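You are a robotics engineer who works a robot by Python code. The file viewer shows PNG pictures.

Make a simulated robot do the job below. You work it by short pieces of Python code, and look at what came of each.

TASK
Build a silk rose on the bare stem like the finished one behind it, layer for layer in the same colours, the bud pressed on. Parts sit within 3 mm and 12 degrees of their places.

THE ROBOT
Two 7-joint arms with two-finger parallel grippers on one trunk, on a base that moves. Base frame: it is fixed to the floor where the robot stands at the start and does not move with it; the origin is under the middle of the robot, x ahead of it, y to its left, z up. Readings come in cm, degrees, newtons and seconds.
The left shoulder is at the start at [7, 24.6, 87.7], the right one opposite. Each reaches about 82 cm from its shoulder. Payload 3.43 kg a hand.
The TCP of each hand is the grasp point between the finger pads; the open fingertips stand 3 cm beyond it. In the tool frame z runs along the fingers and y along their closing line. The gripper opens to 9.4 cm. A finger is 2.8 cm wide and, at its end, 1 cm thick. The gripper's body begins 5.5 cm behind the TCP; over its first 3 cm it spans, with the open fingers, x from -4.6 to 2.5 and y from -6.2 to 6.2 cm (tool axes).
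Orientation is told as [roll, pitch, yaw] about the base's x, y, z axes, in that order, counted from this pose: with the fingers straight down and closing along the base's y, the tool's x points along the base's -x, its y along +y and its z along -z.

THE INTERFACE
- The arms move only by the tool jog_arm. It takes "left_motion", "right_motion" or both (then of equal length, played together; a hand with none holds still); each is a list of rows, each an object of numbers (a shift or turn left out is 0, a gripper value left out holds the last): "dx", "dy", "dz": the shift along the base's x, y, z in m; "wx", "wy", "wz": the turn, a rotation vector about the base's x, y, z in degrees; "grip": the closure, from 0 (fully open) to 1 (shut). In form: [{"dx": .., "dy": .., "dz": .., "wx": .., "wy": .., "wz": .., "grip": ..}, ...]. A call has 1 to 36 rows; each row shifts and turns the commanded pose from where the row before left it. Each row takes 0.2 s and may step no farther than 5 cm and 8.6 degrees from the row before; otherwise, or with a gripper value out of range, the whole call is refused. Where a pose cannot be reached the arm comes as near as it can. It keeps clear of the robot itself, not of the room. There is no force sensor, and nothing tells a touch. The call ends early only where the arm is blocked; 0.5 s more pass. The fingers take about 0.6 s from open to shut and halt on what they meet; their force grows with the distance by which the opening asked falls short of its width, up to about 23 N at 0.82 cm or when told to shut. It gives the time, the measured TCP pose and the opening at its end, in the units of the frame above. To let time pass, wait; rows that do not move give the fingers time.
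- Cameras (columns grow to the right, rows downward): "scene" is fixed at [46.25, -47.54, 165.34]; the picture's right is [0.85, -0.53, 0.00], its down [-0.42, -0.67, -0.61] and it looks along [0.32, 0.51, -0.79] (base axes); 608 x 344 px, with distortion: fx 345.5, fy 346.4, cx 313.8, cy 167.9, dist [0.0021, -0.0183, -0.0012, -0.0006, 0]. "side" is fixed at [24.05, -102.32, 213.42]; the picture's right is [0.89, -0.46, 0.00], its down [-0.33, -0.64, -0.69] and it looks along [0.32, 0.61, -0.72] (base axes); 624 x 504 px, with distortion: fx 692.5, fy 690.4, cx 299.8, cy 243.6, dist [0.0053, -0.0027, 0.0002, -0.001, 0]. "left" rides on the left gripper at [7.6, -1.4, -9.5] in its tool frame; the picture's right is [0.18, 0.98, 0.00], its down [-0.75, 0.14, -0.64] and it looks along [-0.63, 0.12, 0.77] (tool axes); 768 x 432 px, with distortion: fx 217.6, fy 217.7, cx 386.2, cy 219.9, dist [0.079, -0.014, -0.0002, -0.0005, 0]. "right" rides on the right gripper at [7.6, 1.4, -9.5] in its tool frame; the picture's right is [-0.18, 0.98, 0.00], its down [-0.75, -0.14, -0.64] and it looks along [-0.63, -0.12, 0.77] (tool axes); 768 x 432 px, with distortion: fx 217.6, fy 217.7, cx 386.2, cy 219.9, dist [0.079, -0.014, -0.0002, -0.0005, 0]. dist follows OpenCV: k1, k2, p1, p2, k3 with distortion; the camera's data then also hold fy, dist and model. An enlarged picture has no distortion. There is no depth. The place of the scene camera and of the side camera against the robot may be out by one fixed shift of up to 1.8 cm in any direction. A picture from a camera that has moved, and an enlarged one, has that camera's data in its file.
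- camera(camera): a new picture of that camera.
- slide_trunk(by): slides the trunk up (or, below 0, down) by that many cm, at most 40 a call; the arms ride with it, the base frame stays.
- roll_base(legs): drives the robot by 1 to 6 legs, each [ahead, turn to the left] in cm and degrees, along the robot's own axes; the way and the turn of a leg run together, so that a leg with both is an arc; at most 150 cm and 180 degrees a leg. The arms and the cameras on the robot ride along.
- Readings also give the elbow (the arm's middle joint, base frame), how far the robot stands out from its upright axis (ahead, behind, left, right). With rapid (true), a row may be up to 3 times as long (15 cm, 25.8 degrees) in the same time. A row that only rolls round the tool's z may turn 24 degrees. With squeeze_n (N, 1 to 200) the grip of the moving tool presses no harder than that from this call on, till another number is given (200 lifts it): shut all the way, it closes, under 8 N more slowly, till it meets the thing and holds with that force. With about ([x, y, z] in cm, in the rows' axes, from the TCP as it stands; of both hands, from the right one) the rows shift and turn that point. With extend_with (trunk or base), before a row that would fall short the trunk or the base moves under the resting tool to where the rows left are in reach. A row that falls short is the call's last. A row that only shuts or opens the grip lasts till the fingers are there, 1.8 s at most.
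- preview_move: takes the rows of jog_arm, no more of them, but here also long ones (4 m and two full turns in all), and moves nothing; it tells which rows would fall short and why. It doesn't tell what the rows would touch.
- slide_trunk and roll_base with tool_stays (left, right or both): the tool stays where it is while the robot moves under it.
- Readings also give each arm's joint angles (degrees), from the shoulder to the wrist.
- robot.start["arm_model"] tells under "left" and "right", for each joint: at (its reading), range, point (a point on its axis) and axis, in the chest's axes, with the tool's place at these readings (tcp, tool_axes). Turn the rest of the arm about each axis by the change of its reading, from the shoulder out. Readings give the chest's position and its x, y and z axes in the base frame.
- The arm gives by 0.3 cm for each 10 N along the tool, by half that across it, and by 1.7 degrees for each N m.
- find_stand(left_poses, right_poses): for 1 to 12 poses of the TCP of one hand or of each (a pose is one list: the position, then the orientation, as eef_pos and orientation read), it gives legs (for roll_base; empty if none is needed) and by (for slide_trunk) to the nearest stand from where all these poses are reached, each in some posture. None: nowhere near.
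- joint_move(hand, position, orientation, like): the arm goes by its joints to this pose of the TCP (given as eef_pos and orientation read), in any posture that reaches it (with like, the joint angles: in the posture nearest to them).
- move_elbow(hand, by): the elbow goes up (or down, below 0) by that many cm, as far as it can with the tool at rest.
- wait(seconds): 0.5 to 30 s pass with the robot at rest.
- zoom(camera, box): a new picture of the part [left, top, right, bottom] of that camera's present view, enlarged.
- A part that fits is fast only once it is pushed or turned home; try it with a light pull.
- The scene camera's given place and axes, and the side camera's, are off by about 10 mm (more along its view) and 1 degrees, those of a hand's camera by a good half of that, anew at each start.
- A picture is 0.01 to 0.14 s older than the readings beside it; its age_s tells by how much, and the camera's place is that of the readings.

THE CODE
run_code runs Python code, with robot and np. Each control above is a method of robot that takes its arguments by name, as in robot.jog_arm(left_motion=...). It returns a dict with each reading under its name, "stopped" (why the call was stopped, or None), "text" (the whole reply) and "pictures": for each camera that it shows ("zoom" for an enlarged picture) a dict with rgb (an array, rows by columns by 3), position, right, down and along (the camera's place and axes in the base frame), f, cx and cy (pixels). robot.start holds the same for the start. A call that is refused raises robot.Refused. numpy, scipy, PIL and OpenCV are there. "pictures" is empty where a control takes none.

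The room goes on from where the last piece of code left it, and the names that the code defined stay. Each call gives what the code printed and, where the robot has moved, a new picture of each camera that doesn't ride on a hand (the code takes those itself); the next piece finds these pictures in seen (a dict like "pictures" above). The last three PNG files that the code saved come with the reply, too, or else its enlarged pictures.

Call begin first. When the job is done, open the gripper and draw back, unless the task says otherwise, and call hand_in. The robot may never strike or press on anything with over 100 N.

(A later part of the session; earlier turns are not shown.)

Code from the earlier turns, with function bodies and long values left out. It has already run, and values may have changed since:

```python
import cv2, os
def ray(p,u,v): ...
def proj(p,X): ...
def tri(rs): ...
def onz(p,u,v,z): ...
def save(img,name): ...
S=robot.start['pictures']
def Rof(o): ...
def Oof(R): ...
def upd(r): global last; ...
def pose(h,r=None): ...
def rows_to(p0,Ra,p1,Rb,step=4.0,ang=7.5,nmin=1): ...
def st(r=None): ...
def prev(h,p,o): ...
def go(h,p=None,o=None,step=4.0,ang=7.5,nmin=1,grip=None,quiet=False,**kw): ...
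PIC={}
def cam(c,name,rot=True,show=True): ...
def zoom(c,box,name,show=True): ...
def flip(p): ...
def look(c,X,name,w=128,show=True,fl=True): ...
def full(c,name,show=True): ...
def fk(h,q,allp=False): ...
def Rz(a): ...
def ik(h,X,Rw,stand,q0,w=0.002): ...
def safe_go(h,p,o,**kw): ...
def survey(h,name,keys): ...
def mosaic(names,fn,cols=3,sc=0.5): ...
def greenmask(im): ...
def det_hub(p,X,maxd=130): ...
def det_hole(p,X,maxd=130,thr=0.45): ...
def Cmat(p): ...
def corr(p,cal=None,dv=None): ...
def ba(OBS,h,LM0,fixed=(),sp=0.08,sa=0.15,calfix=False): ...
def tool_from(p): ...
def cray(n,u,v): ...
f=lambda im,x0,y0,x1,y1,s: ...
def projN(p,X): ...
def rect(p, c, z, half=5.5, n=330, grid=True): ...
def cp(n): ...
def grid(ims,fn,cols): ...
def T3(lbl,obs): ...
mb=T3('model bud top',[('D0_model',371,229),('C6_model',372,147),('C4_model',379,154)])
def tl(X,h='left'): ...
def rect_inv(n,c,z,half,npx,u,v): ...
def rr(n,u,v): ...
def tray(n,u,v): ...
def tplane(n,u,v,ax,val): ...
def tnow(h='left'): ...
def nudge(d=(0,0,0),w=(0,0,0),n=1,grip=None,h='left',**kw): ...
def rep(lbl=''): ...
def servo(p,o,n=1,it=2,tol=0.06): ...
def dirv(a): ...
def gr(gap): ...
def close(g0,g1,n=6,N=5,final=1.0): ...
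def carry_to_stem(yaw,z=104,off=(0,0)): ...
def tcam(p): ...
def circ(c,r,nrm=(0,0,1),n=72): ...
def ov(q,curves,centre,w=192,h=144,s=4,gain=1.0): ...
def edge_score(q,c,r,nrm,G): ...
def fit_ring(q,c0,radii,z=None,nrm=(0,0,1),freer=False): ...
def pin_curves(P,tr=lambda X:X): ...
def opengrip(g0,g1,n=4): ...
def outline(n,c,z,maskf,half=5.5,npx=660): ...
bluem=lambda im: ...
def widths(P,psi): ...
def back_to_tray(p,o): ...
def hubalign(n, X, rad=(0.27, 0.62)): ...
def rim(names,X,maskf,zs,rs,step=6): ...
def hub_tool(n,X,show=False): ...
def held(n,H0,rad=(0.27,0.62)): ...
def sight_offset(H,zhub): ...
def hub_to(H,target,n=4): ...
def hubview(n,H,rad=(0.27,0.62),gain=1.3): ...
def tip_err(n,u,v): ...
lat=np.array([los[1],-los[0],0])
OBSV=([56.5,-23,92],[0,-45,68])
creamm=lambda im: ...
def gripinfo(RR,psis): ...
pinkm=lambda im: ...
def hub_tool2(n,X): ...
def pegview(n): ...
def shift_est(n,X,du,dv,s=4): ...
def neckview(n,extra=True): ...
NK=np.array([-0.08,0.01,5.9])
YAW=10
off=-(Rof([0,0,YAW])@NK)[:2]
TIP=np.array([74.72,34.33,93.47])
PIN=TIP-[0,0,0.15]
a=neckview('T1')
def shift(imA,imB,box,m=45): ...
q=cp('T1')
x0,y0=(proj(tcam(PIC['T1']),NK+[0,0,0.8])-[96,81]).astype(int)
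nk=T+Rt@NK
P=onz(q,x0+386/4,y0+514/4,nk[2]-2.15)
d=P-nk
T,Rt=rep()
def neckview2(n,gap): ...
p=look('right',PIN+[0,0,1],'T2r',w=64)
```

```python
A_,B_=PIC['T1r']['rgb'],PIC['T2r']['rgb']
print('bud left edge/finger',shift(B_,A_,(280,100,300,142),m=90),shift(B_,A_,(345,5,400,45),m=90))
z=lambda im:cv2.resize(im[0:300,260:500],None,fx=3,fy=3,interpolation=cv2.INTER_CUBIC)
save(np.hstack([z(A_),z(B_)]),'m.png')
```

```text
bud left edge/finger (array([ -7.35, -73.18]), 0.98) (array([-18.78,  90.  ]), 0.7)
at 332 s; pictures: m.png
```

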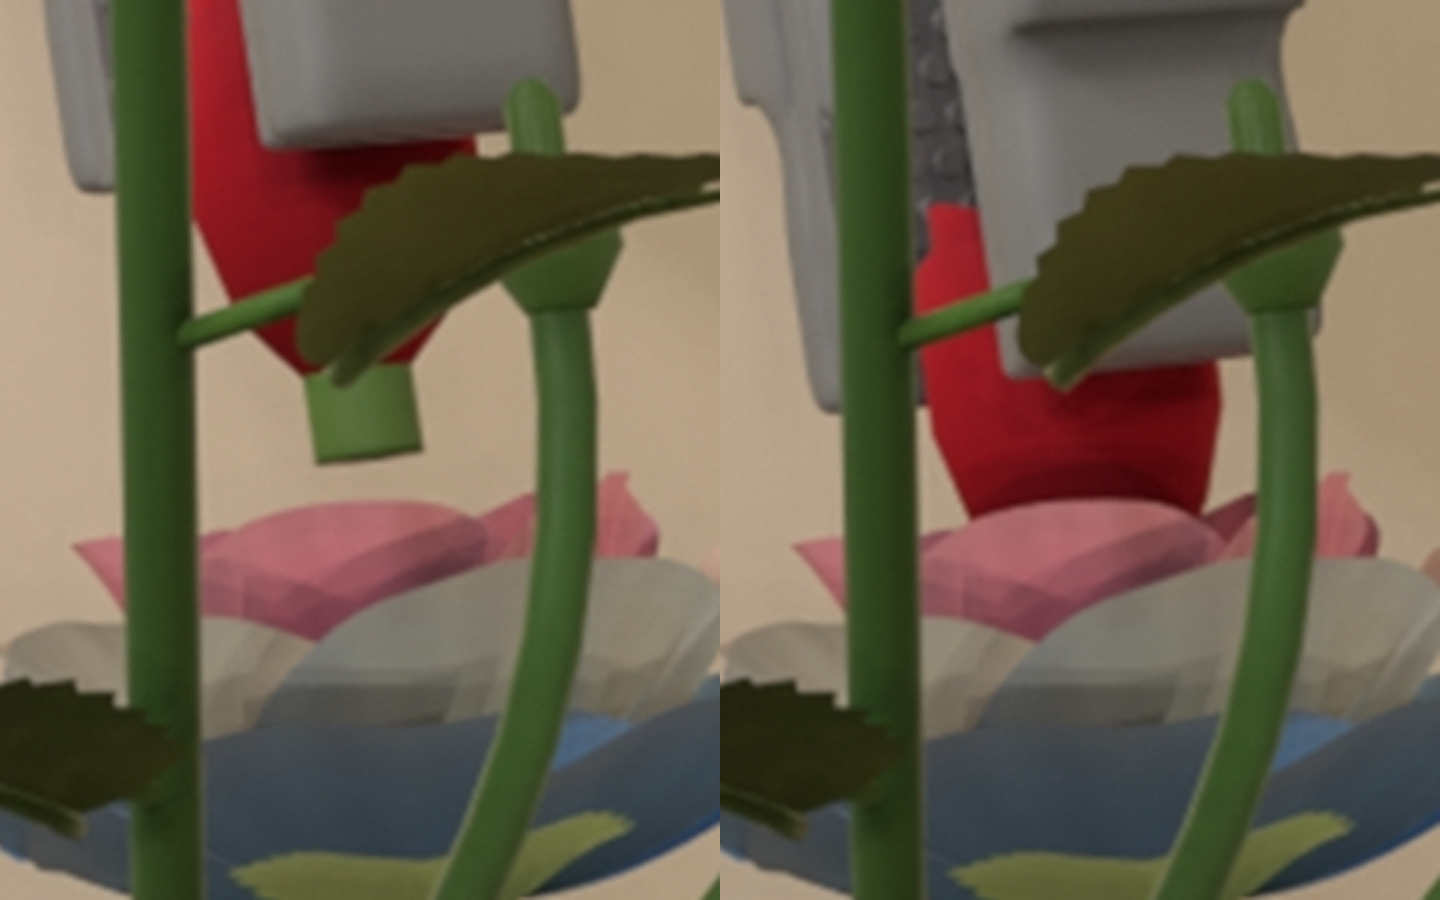

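```python
nudge([0.04,0,-0.1],n=1);nudge([0,0,-0.45],n=4);T,Rt=rep();print(T+Rt@NK)
save(neckview2('T3',-0.5),'m.png')
p=look('right',PIN+[0,0,1],'T3r',w=64)
def rcheck(n,ref='T2r'):
    A_,B_=PIC[ref]['rgb'],PIC[n]['rgb']
    print('pot leaf',shift(A_,B_,(135,235,260,275)),'calyx',shift(A_,B_,(333,315,370,355)),'pink',shift(A_,B_,(282,175,300,205)),'finger',shift(A_,B_,(280,100,298,142),m=70))
rcheck('T3r')
```

```text
TCP [74.77 34.31 98.74] ori [-0.28 -0.05  9.98] eef [74.84, 34.33, 98.9] gap 2.54 t 333.5
[74.86 34.3  92.85]
pot leaf (array([-1.36,  0.56]), 0.99) calyx (array([-1.36,  0.52]), 0.99) pink (array([-0.79,  0.53]), 0.99) finger (array([  0.16, -10.89]), 0.9)
at 333 s; pictures: scene, side, m.png, T3r.png
```

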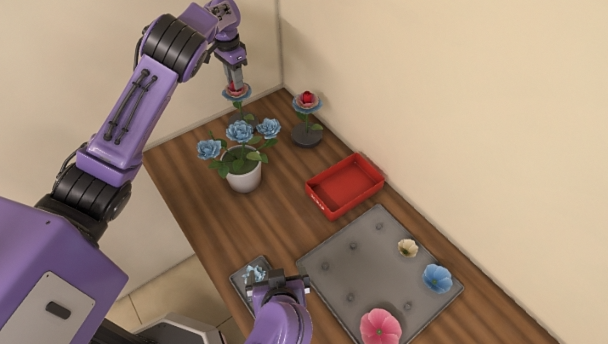

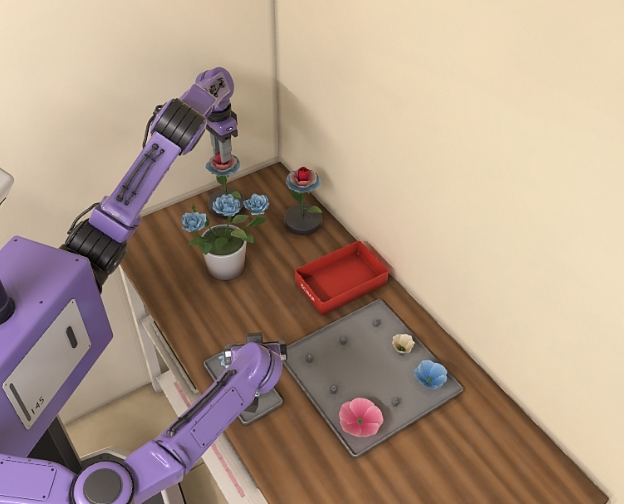

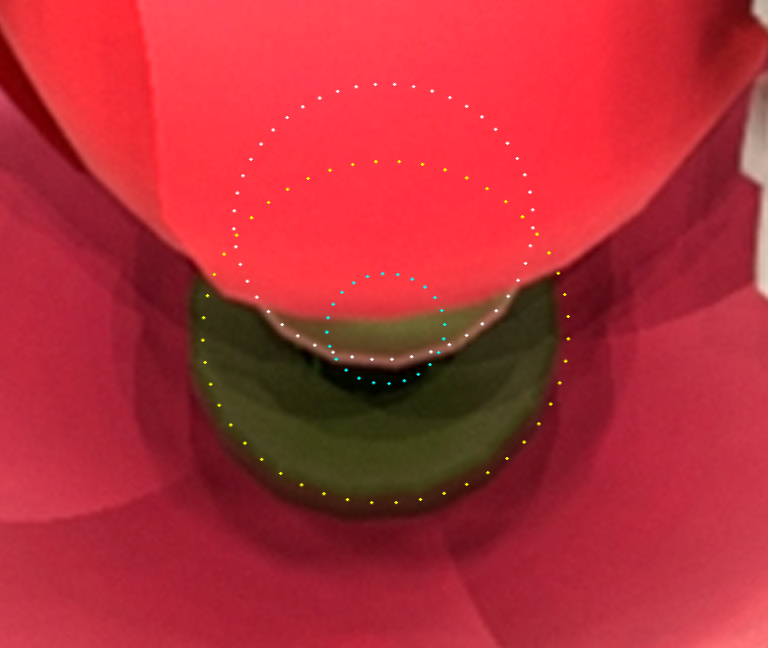

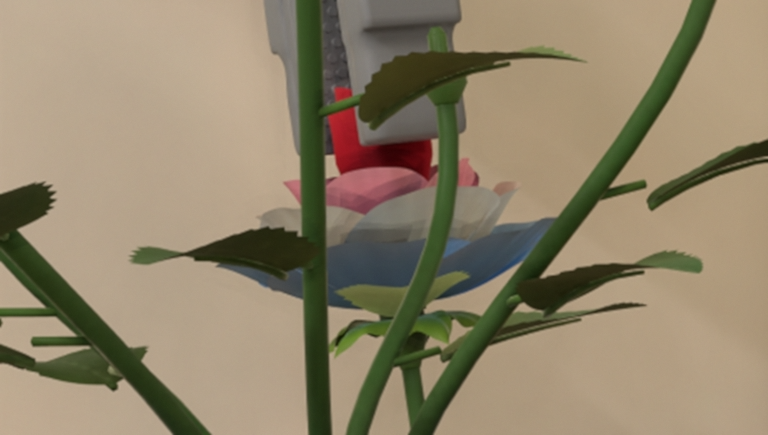

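```python
def fingerpos(n,ref='T3r'):
    A_,B_=PIC[ref]['rgb'],PIC[n]['rgb'];b=shift(A_,B_,(135,235,260,275))[0]
    f,c=shift(A_,B_,(362,0,425,40),m=50) if False else shift(A_,B_,(262,30,296,75),m=60)
    print(n,'hand',(f-b)/36,c,'calyx',(shift(A_,B_,(333,315,370,355))[0]-b)/36,'pink',(shift(A_,B_,(282,175,300,205))[0]-b)/36,'blue',(shift(A_,B_,(480,210,545,235))[0]-b)/36)
nudge([-0.02,0.03,-0.4],n=4);rep()
a=neckview2('T4',-0.95);look('right',PIN+[0,0,1],'T4r',w=64,show=False);fingerpos('T4r')
nudge([0,0,-0.3],n=4);rep()
b=neckview2('T5',-1.25);look('right',PIN+[0,0,1],'T5r',w=64);fingerpos('T5r')
save(np.hstack([a,b]),'m.png')
```

```text
TCP [74.76 34.43 98.51] ori [-0.23 -0.15  9.97] eef [74.94, 34.46, 98.51] gap 2.54 t 334.5
T4r hand [-0.    0.32] 1.0 calyx [0. 0.] pink [-0.01  0.  ] blue [-0.04  0.01]
 TCP [74.63 34.38 98.33] ori [-0.19 -0.19 10.15] eef [74.72, 34.5, 98.27] gap 2.54 t 335.5
T5r hand [0.02 0.58] 0.99 calyx [-0. -0.] pink [-0.02  0.  ] blue [-0.03 -0.  ]
at 336 s; pictures: scene, side, T5r.png, m.png
```

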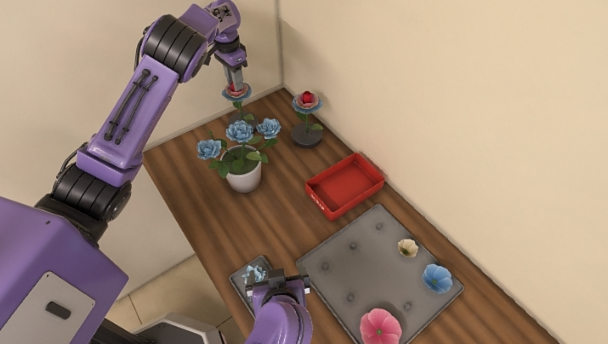

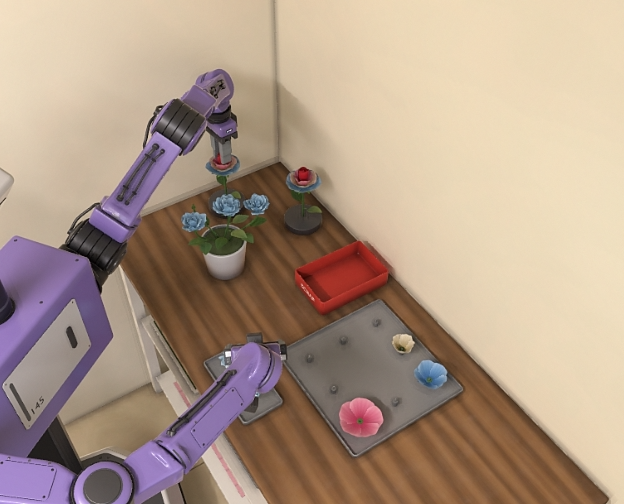

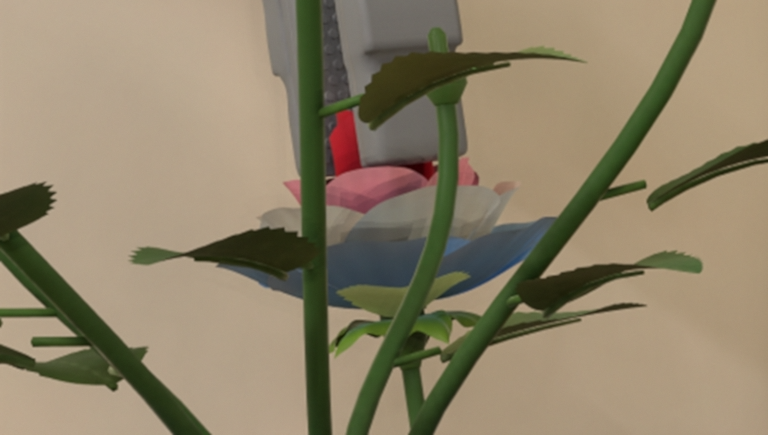

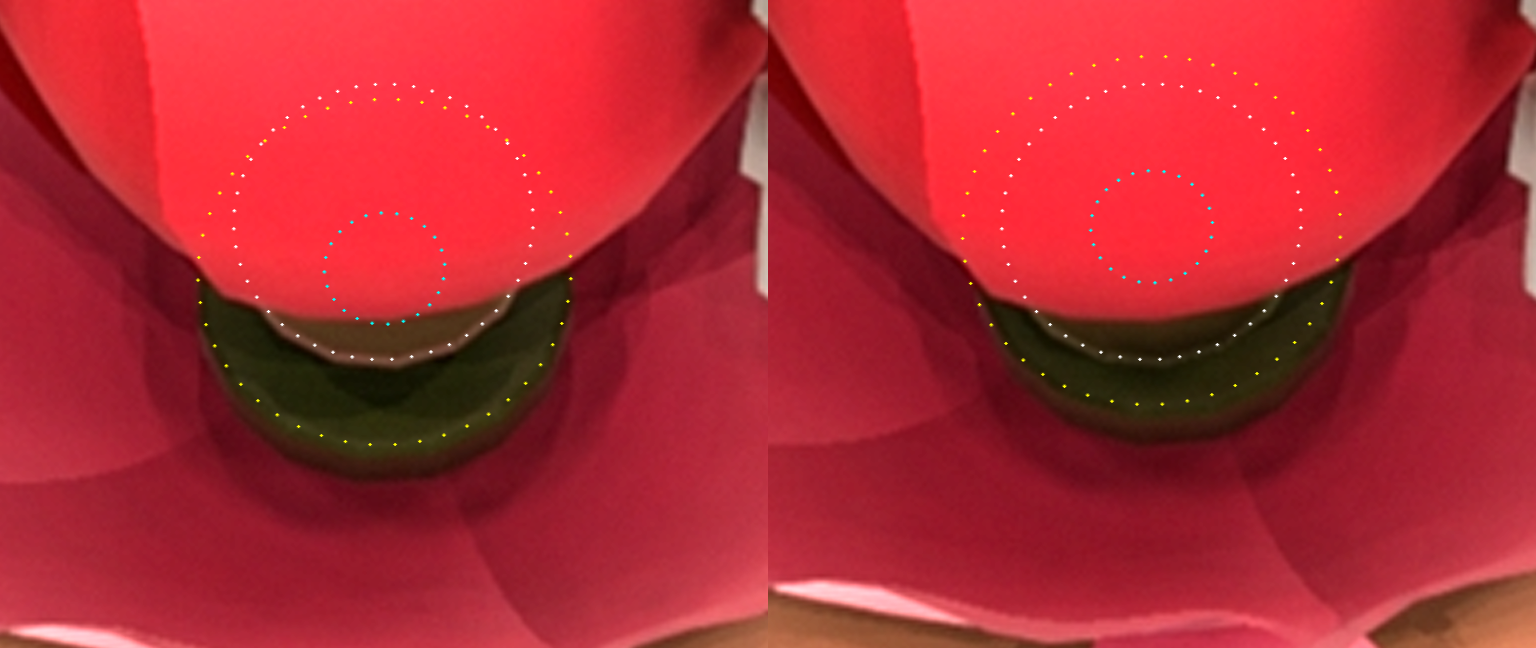

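```python
nudge([0,0,-0.2],n=3);rep()
a=neckview2('T6',-1.3);look('right',PIN+[0,0,1],'T6r',w=64,show=False);fingerpos('T6r')
nudge([0,0,-0.25],n=4);rep()
b=neckview2('T7',-1.3);look('right',PIN+[0,0,1],'T7r',w=64);fingerpos('T7r')
save(np.hstack([a,b]),'m.png')
```

```text
TCP [74.66 34.36 98.34] ori [ 0.07 -0.12 10.03] eef [74.69, 34.45, 98.28] gap 2.54 t 336.4
T6r hand [-0.01  0.56] 0.99 calyx [-0.04 -0.  ] pink [-0.03 -0.  ] blue [-0.05  0.  ]
 TCP [74.72 34.34 98.22] ori [ 0.08 -0.46  9.98] eef [74.74, 34.34, 98.28] gap 2.54 t 337.6
T7r hand [-0.01  0.57] 1.0 calyx [-0.02 -0.01] pink [-0.02  0.01] blue [-0.05  0.  ]
at 338 s; pictures: scene, side, T7r.png, m.png
```

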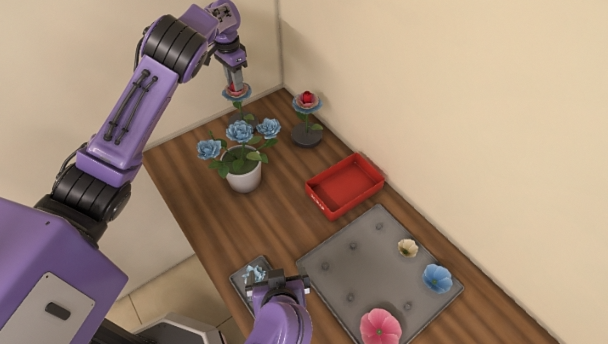

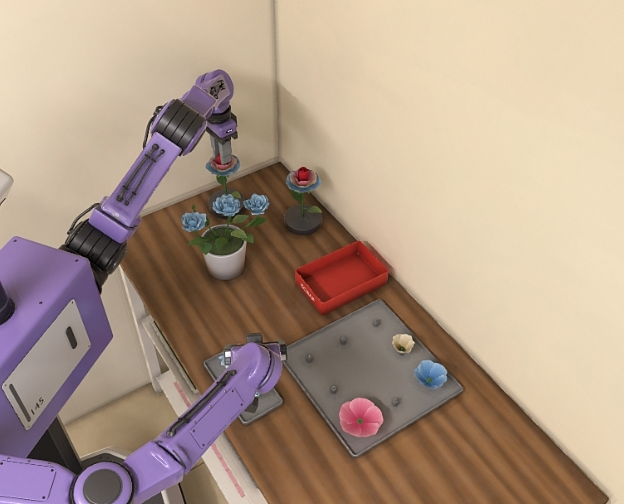

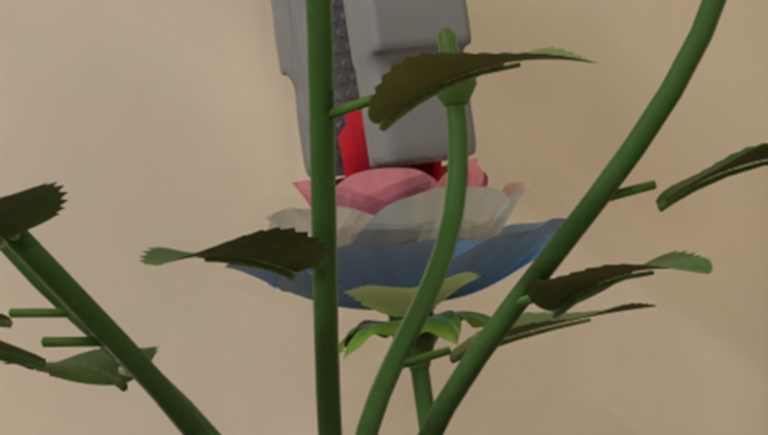

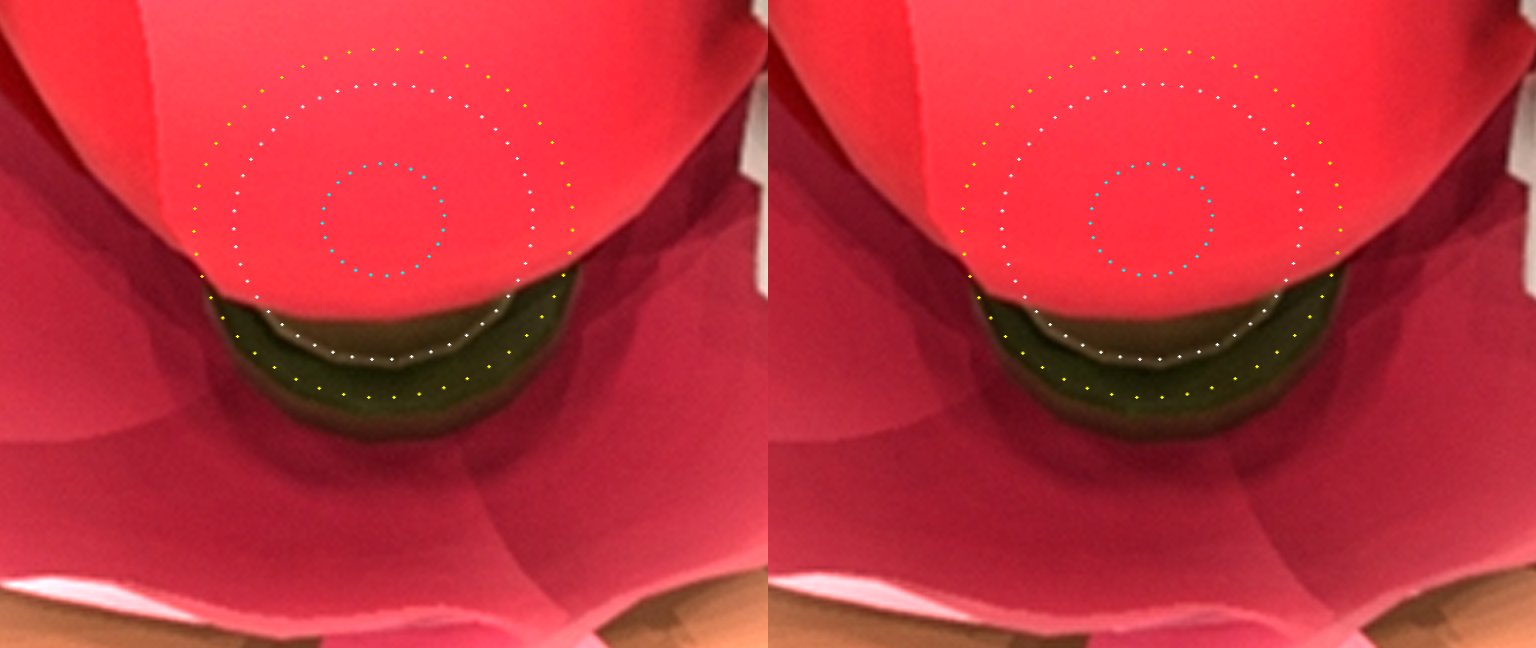

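```python
nudge([0,0,0.22],n=2);rep()
look('right',PIN+[0,0,1],'T8r',w=64,show=False);fingerpos('T8r')
nudge([0,0,0.18],n=2);rep()
look('right',PIN+[0,0,1],'T9r',w=64,show=False);fingerpos('T9r')
a=neckview2('T9',-1.3)
look('left',PIN+[0,0,1],'T9z',w=170);save(a,'m.png')
```

```text
TCP [74.72 34.34 98.23] ori [ 0.06 -0.43 10.  ] eef [74.74, 34.35, 98.28] gap 2.54 t 338.1
T8r hand [-0.03  0.56] 1.0 calyx [-0.06 -0.01] pink [-0.05 -0.01] blue [-0.07 -0.  ]
 TCP [74.72 34.34 98.22] ori [ 0.05 -0.39 10.01] eef [74.75, 34.35, 98.28] gap 2.54 t 338.6
T9r hand [-0.01  0.56] 1.0 calyx [-0.04 -0.02] pink [-0.03 -0.01] blue [-0.04 -0.02]
at 339 s; pictures: scene, side, T9z.png, m.png
```

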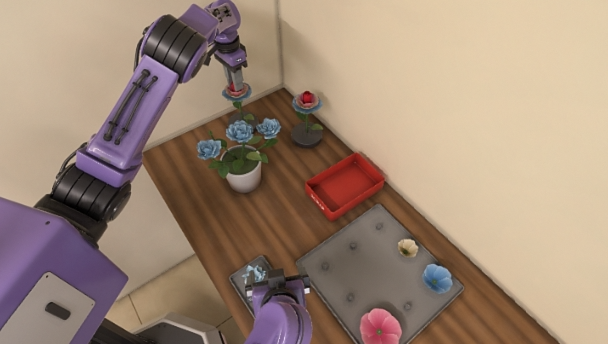

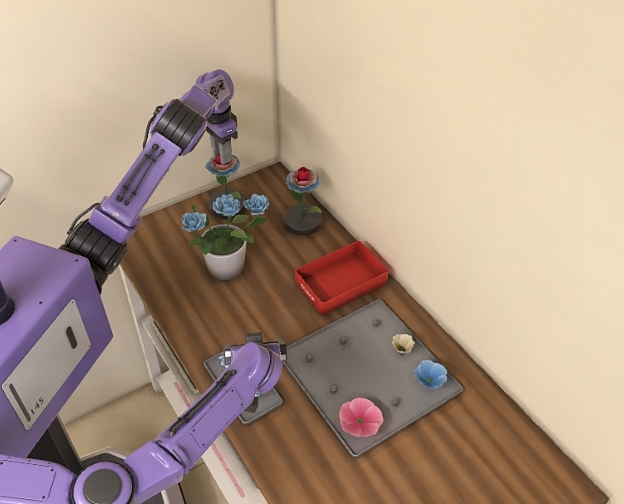

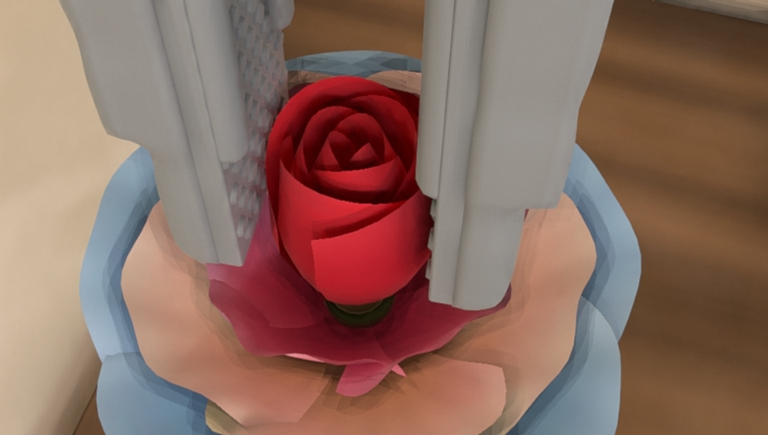

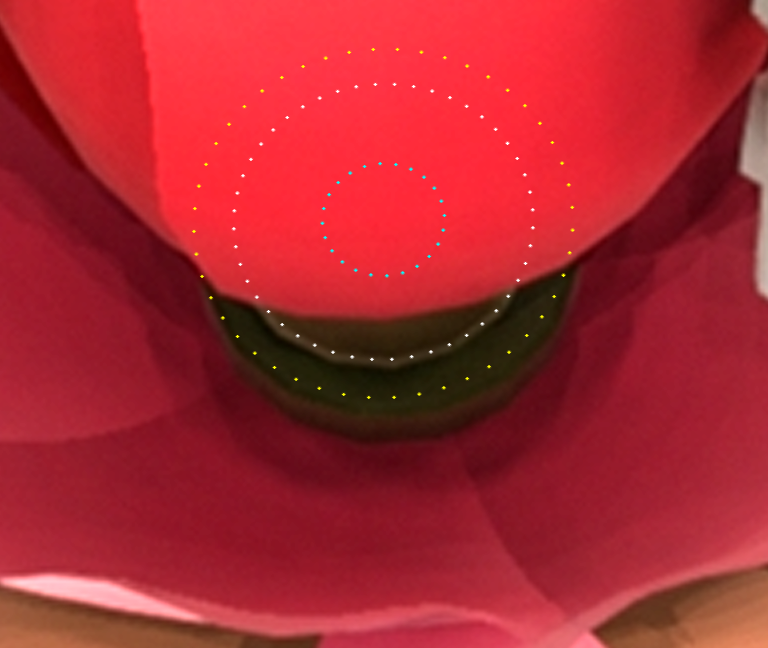

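```python
r=upd(robot.jog_arm(left_motion=[dict(dx=0,grip=1.0),dict(dx=0),dict(dx=0)],squeeze_n=1.5));print(r['left_finger_gap'])
look('right',PIN+[0,0,1],'U0r',w=64,show=False);fingerpos('U0r')
nudge([0,0,0.6],n=6);rep()
look('right',PIN+[0,0,1],'U1r',w=64,show=False);fingerpos('U1r')
a=neckview2('U1',-1.3)
look('left',PIN+[0,0,1],'U1z',w=170);save(a,'m.png')
z=lambda n:cv2.resize(PIC[n]['rgb'][50:400,260:500],None,fx=2,fy=2,interpolation=cv2.INTER_CUBIC)
save(np.hstack([z('T9r'),z('U0r'),z('U1r')]),'m2.png')
```

```text
2.59
U0r hand [-0.04  0.51] 1.0 calyx [-0.05 -0.01] pink [-0.03 -0.  ] blue [-0.07 -0.01]
 TCP [74.77 34.43 98.56] ori [-0.07 -0.25 10.1 ] eef [74.78, 34.5, 98.54] gap 2.59 t 340.9
U1r hand [0.02 0.4 ] 0.99 calyx [ 0.02 -0.05] pink [ 0.   -0.08] blue [-0.   -0.02]
at 341 s; pictures: scene, side, U1z.png, m.png, m2.png
```

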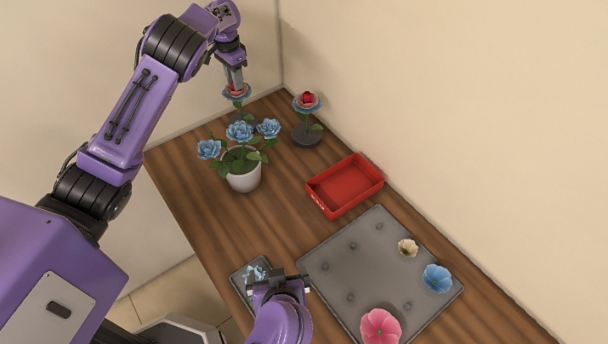

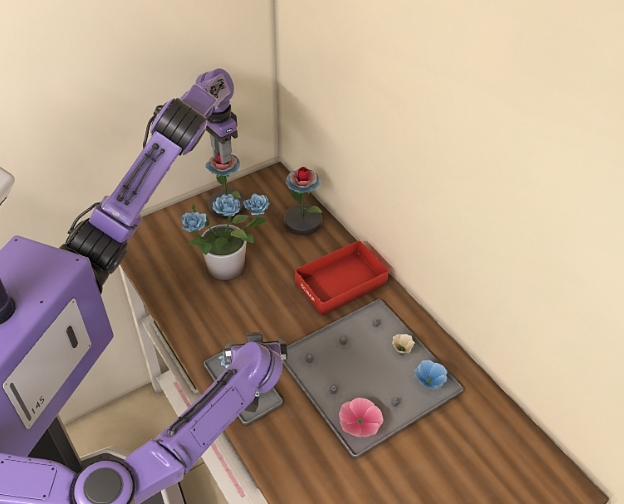

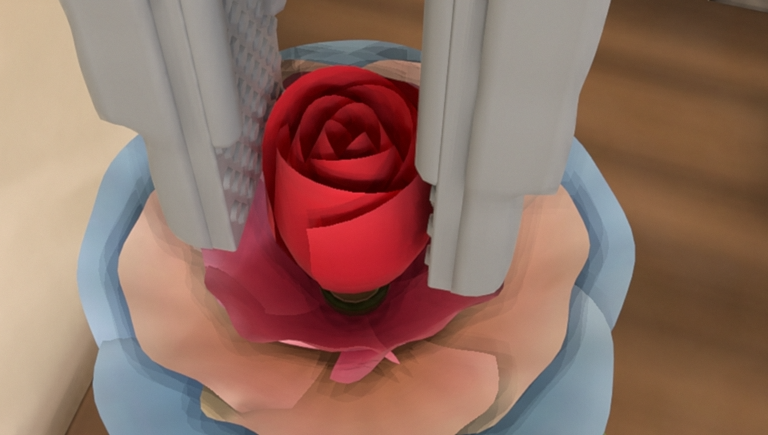

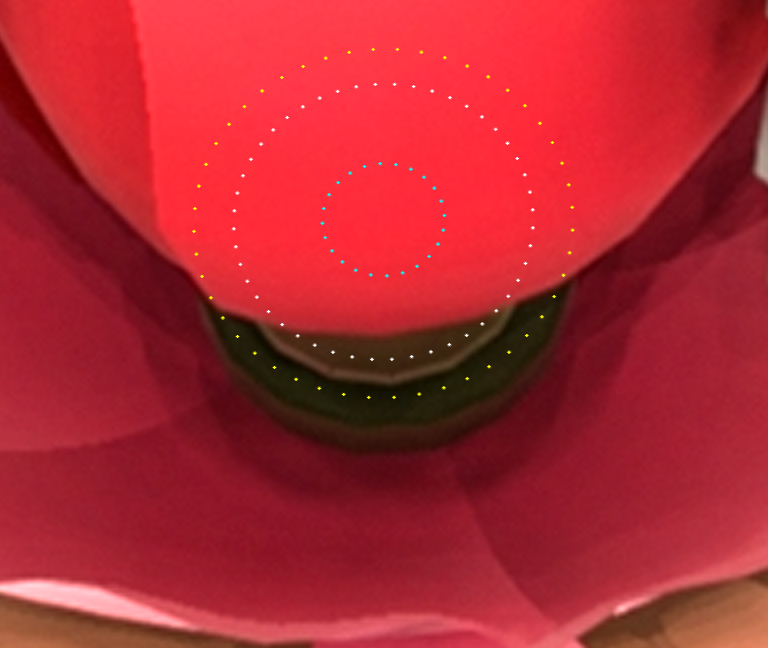

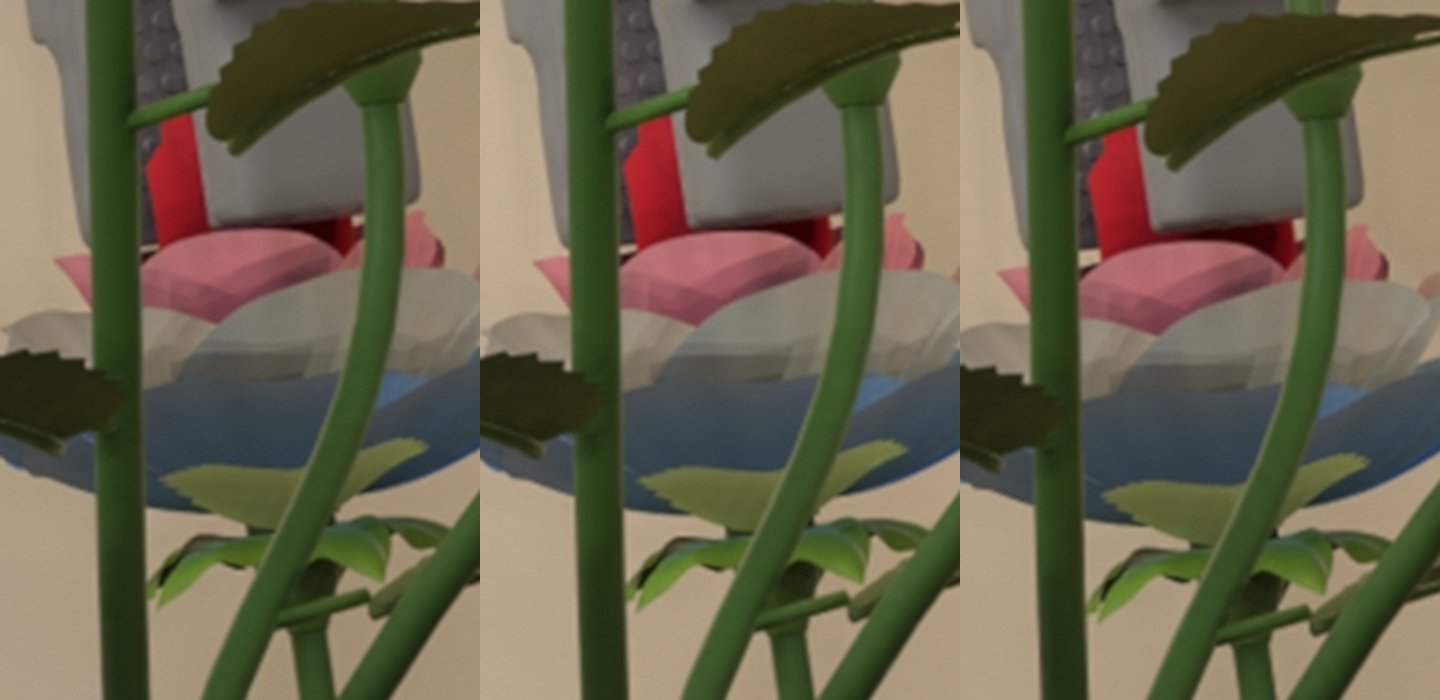

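```python
nudge([0,0,0.6],n=6);rep()
look('right',PIN+[0,0,1],'U2r',w=64,show=False);fingerpos('U2r')
a=neckview2('U2',-1.3)
look('left',PIN+[0,0,1],'U2z',w=170);save(a,'m.png')
save(np.hstack([z('U0r'),z('U1r'),z('U2r')]),'m2.png')
```

```text
TCP [74.66 34.53 99.35] ori [-0.24 -0.06 10.04] eef [74.7, 34.43, 99.45] gap 2.34 t 343.4
U2r hand [-0.13 -0.53] 0.99 calyx [ 0.03 -0.02] pink [-0.01 -0.01] blue [-0.03 -0.  ]
at 343 s; pictures: scene, side, U2z.png, m.png, m2.png
```

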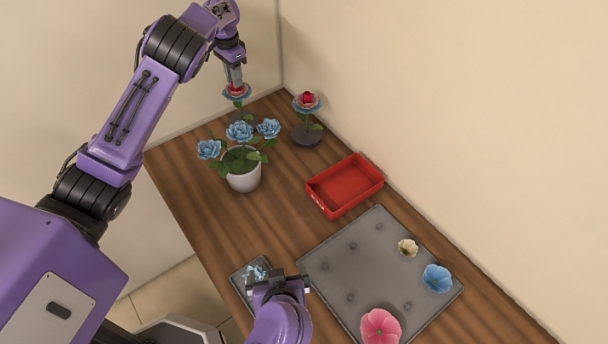

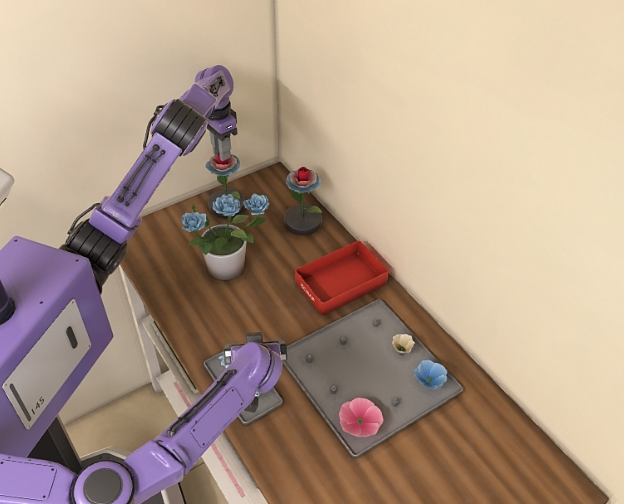

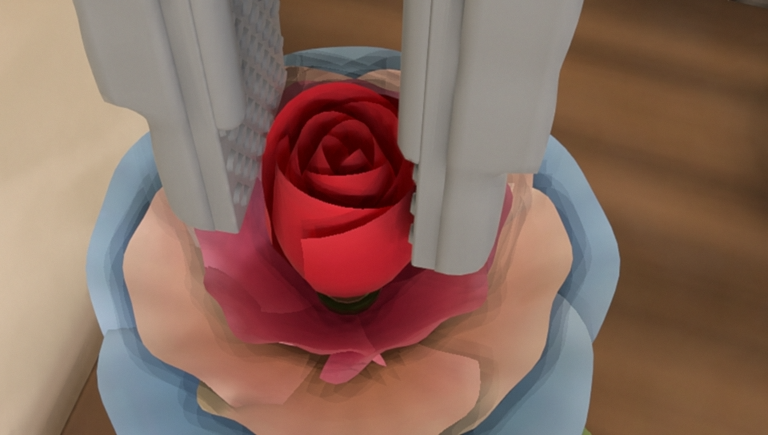

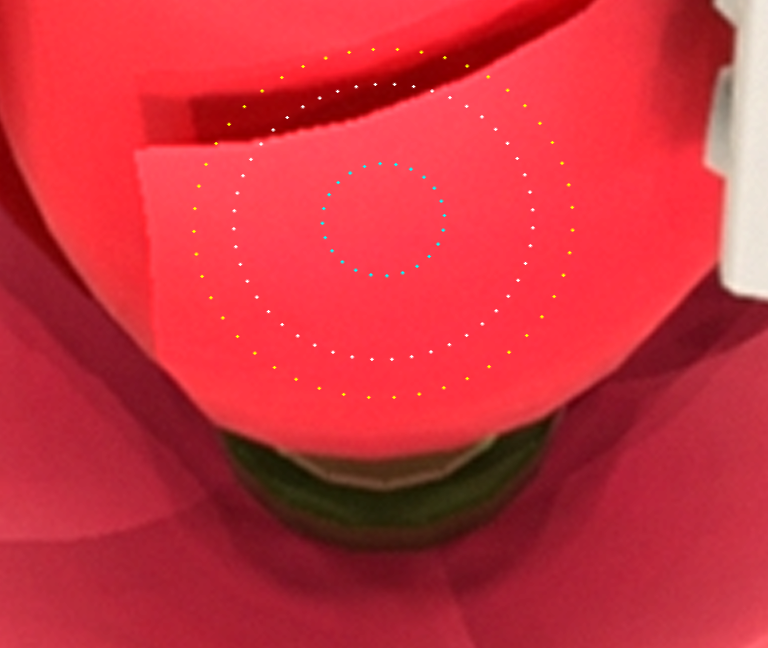

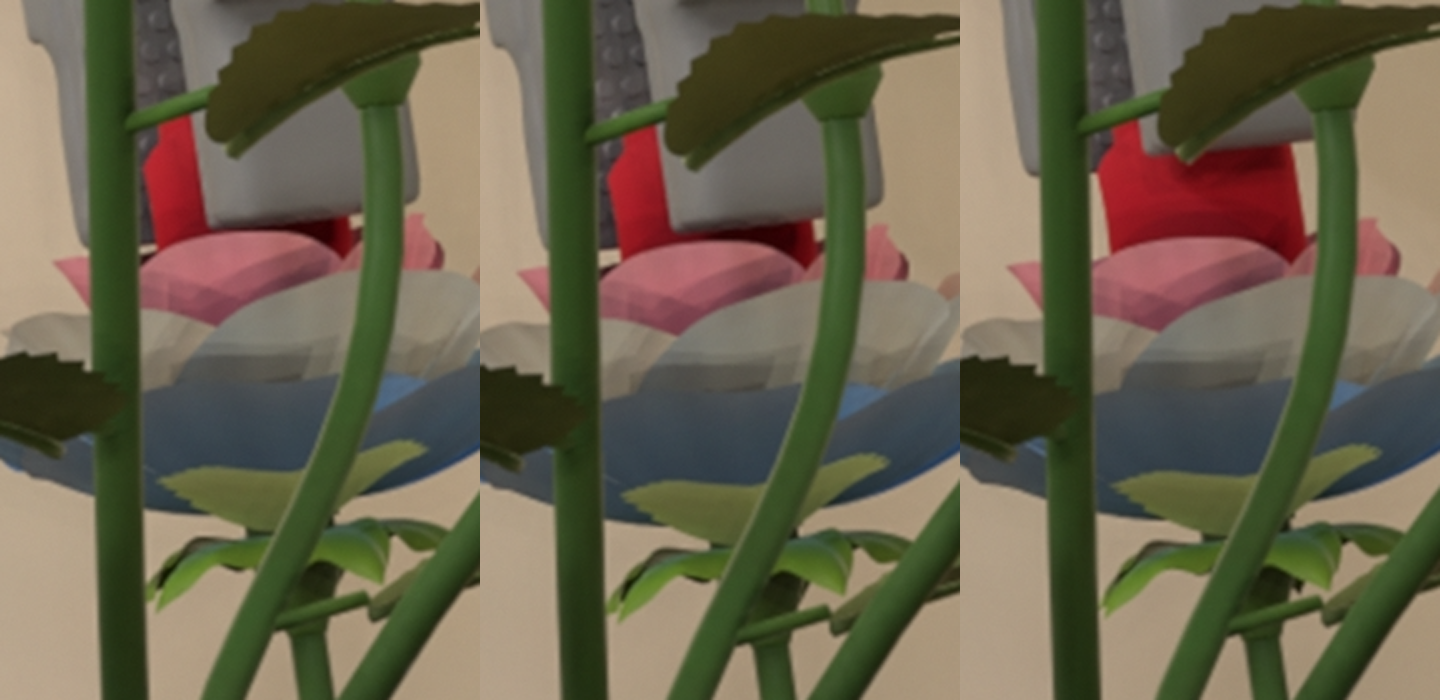

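```python
r=upd(robot.jog_arm(left_motion=[dict(dx=0,grip=gr(3.2)),dict(dx=0,grip=gr(4.5)),dict(dx=0,grip=gr(6)),dict(dx=0)],squeeze_n=200));print(r['left_finger_gap'])
nudge([0,0,6],n=6);rep()
look('left',[TIP[0],TIP[1],94],'V0',w=230)
MOD=np.array([90.46,18.5,94])
def sideview(n,X,half=5.5,npx=660):
    q=corr(PIC[n]);los=X-q['position'];los[2]=0;los/=np.linalg.norm(los);lt=np.array([los[1],-los[0],0])
    s=np.linspace(-half,half,npx);U,V=np.meshgrid(s,s)
    uv=projN(q,X+U[...,None]*lt-V[...,None]*np.array([0,0,1.])).astype(np.float32)
    im=cv2.remap(q['rgb'],uv[...,0],uv[...,1],cv2.INTER_CUBIC)
    for k in range(-5,6): cv2.line(im,(0,int((k+half)*(npx-1)/2/half)),(npx,int((k+half)*(npx-1)/2/half)),(255,255,255),1)
    return im
look('right',[TIP[0],TIP[1],93],'V0r',w=80,show=False);look('right',[90.46,18.5,93],'V0m',w=80,show=False)
save(np.hstack([sideview('V0r',np.array([TIP[0],TIP[1],93])),sideview('V0m',np.array([90.46,18.5,93]))]),'m.png')
```

```text
5.96
 TCP [ 74.77  34.5  105.32] ori [-0.1  -0.02 10.01] eef [74.67, 34.33, 105.36] gap 5.96 t 346.9
at 347 s; pictures: scene, side, V0.png, m.png
```

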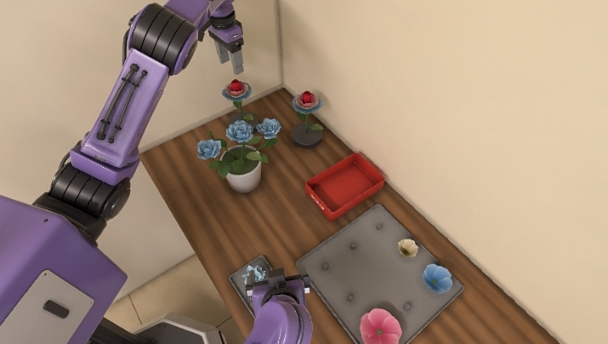

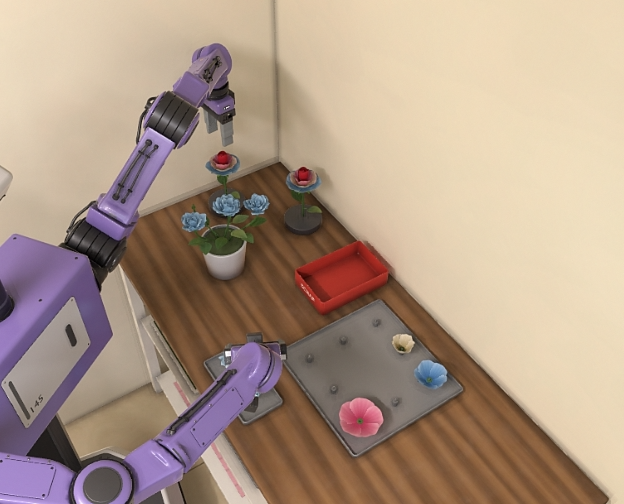

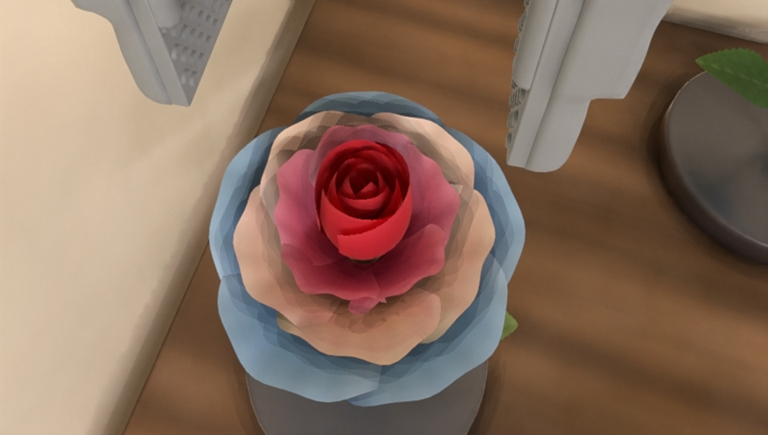

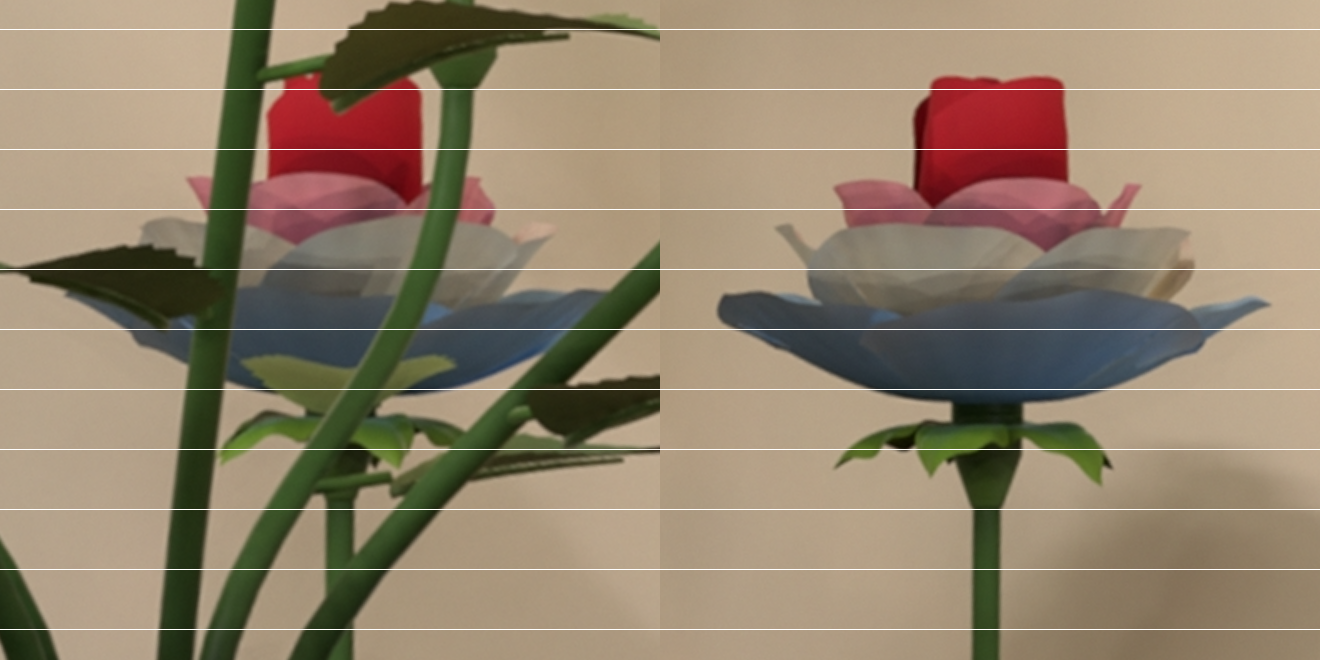

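```python
safe_go('left',[81,33,107],[0,8,-5])
look('left',[TIP[0],TIP[1],94],'V1',w=220,show=False)
safe_go('left',[72,32,106],[0,-20,20])
look('left',[TIP[0],TIP[1],91],'V2',w=200)
C=np.array([TIP[0],TIP[1],94])
grid([rect(cp('V1'),C,94,5.5,660,False),rect(cp('D0_model'),mb,94,5.5,660,False)],'m.png',2)
```

```text
left [80.99, 33.07, 106.76] [0.0, 8.0, -5.2] gap 5.96 J [153.7, 53.3, -88.3, 41.8, 54.8, -110.1, -10.5] elb [57.78, 11.74, 126.15]
left [72.09, 32.12, 106.09] [-0.1, -20.3, 20.1] gap 5.96 J [154.7, 23.3, -100.3, 100.7, 67.0, -60.7, -39.1] elb [51.61, 2.03, 136.03]
at 350 s; pictures: scene, side, V2.png, m.png
```

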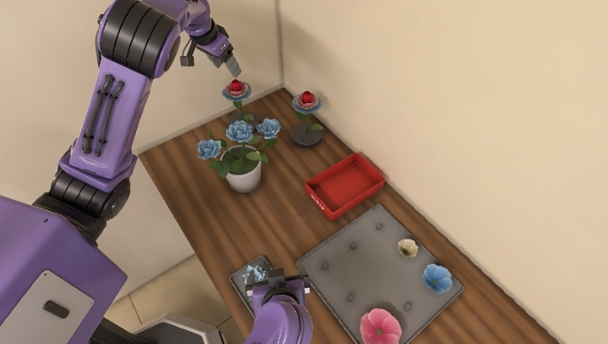

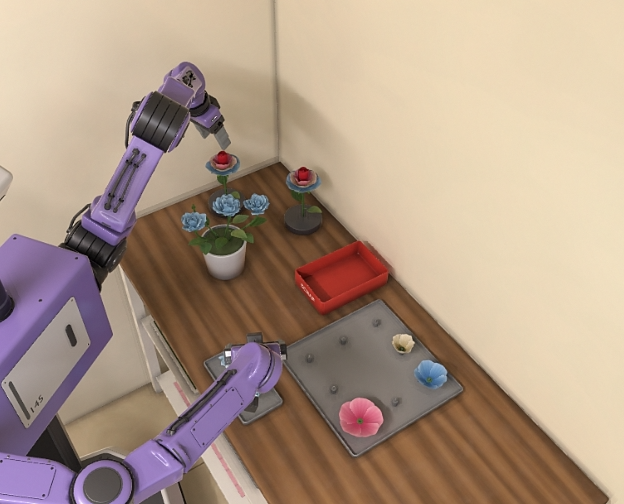

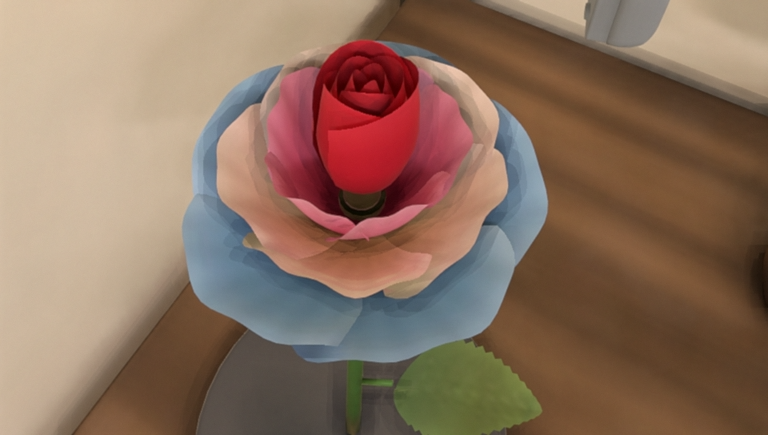

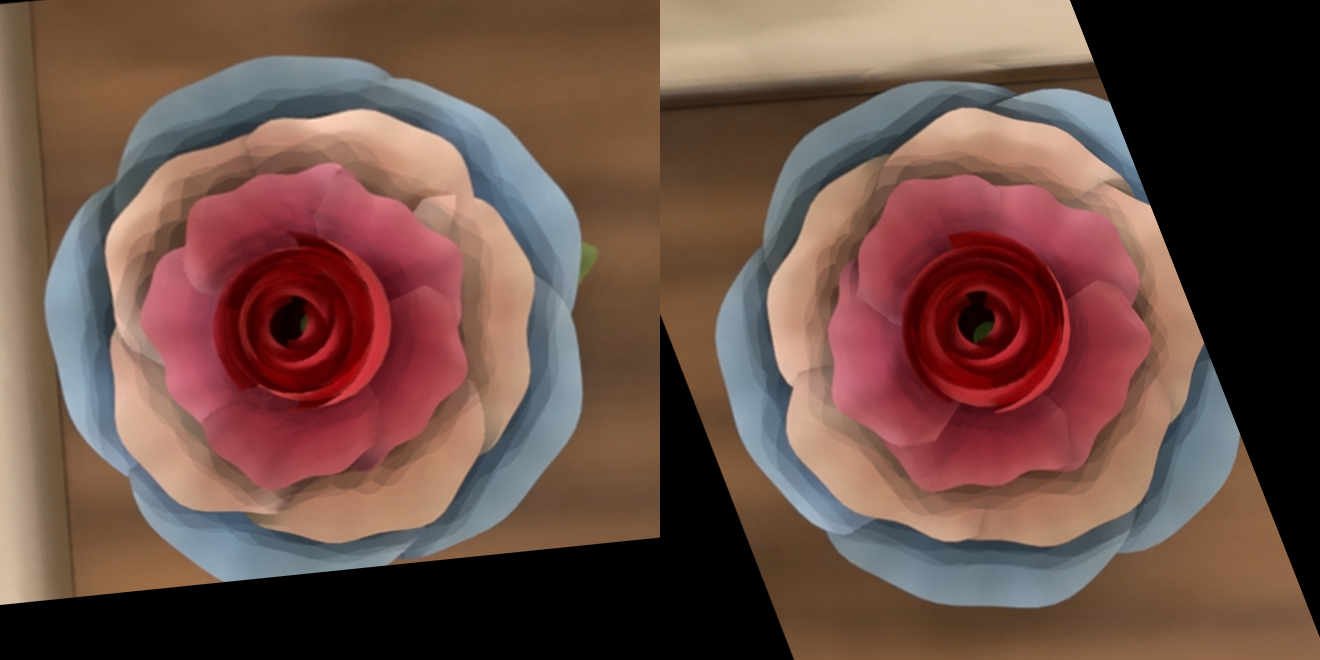

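```python
safe_go('left',[70,28,120],[0,-10,10],grip=0.0)
safe_go('right',[44,-36,102],[0,-40,50])
safe_go('right',[30,-48,112],[0,-10,-10])
safe_go('left',[58,22,128],[0,0,0])
upd(robot.wait(seconds=3));st()
a=cam('side','side2',show=False)['rgb'];b=S['side']['rgb']
save(np.hstack([f(b,170,130,480,470,2),f(a,170,130,480,470,2)]),'m.png')
zoom('scene',[205,65,345,145],'fin')
```

```text
left [69.81, 28.07, 120.1] [-0.2, -10.0, 10.3] gap 9.37 J [155.9, 14.5, -106.4, 86.9, 64.1, -96.5, -20.9] elb [48.18, -0.91, 137.99]
right [43.92, -36.13, 102.03] [-0.3, -40.2, 50.0] gap 9.39 J [96.1, 28.4, 89.4, 106.1, -49.6, -63.1, -10.9] elb [4.85, -58.45, 115.9]
right [29.82, -48.13, 111.87] [0.2, -9.9, -10.2] gap 9.39 J [137.9, 41.6, 69.7, 114.4, -28.4, -95.6, 55.3] elb [-6.4, -54.88, 129.39]
left [57.95, 21.88, 128.11] [0.1, 0.4, -0.3] gap 9.37 J [156.2, -3.0, -113.4, 94.2, 61.9, -121.1, -20.9] elb [41.92, -6.85, 139.54]
left [57.95, 21.87, 128.1] [0.1, 0.5, -0.3] gap 9.37 J [156.2, -3.0, -113.4, 94.2, 61.9, -121.1, -20.9] elb [41.92, -6.85, 139.54]
right [29.83, -48.13, 111.87] [0.1, -9.8, -10.1] gap 9.39 J [138.0, 41.4, 69.7, 114.3, -28.3, -95.8, 55.3] elb [-6.58, -54.38, 129.42]
t 360.3 base [10.66, -9.69, -49.9] out [46.9, 27.2, 61.8, 48.8] chest [10.65, -9.58, 112.6] stopped None
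at 360 s; pictures: scene, side, m.png, fin.png
```

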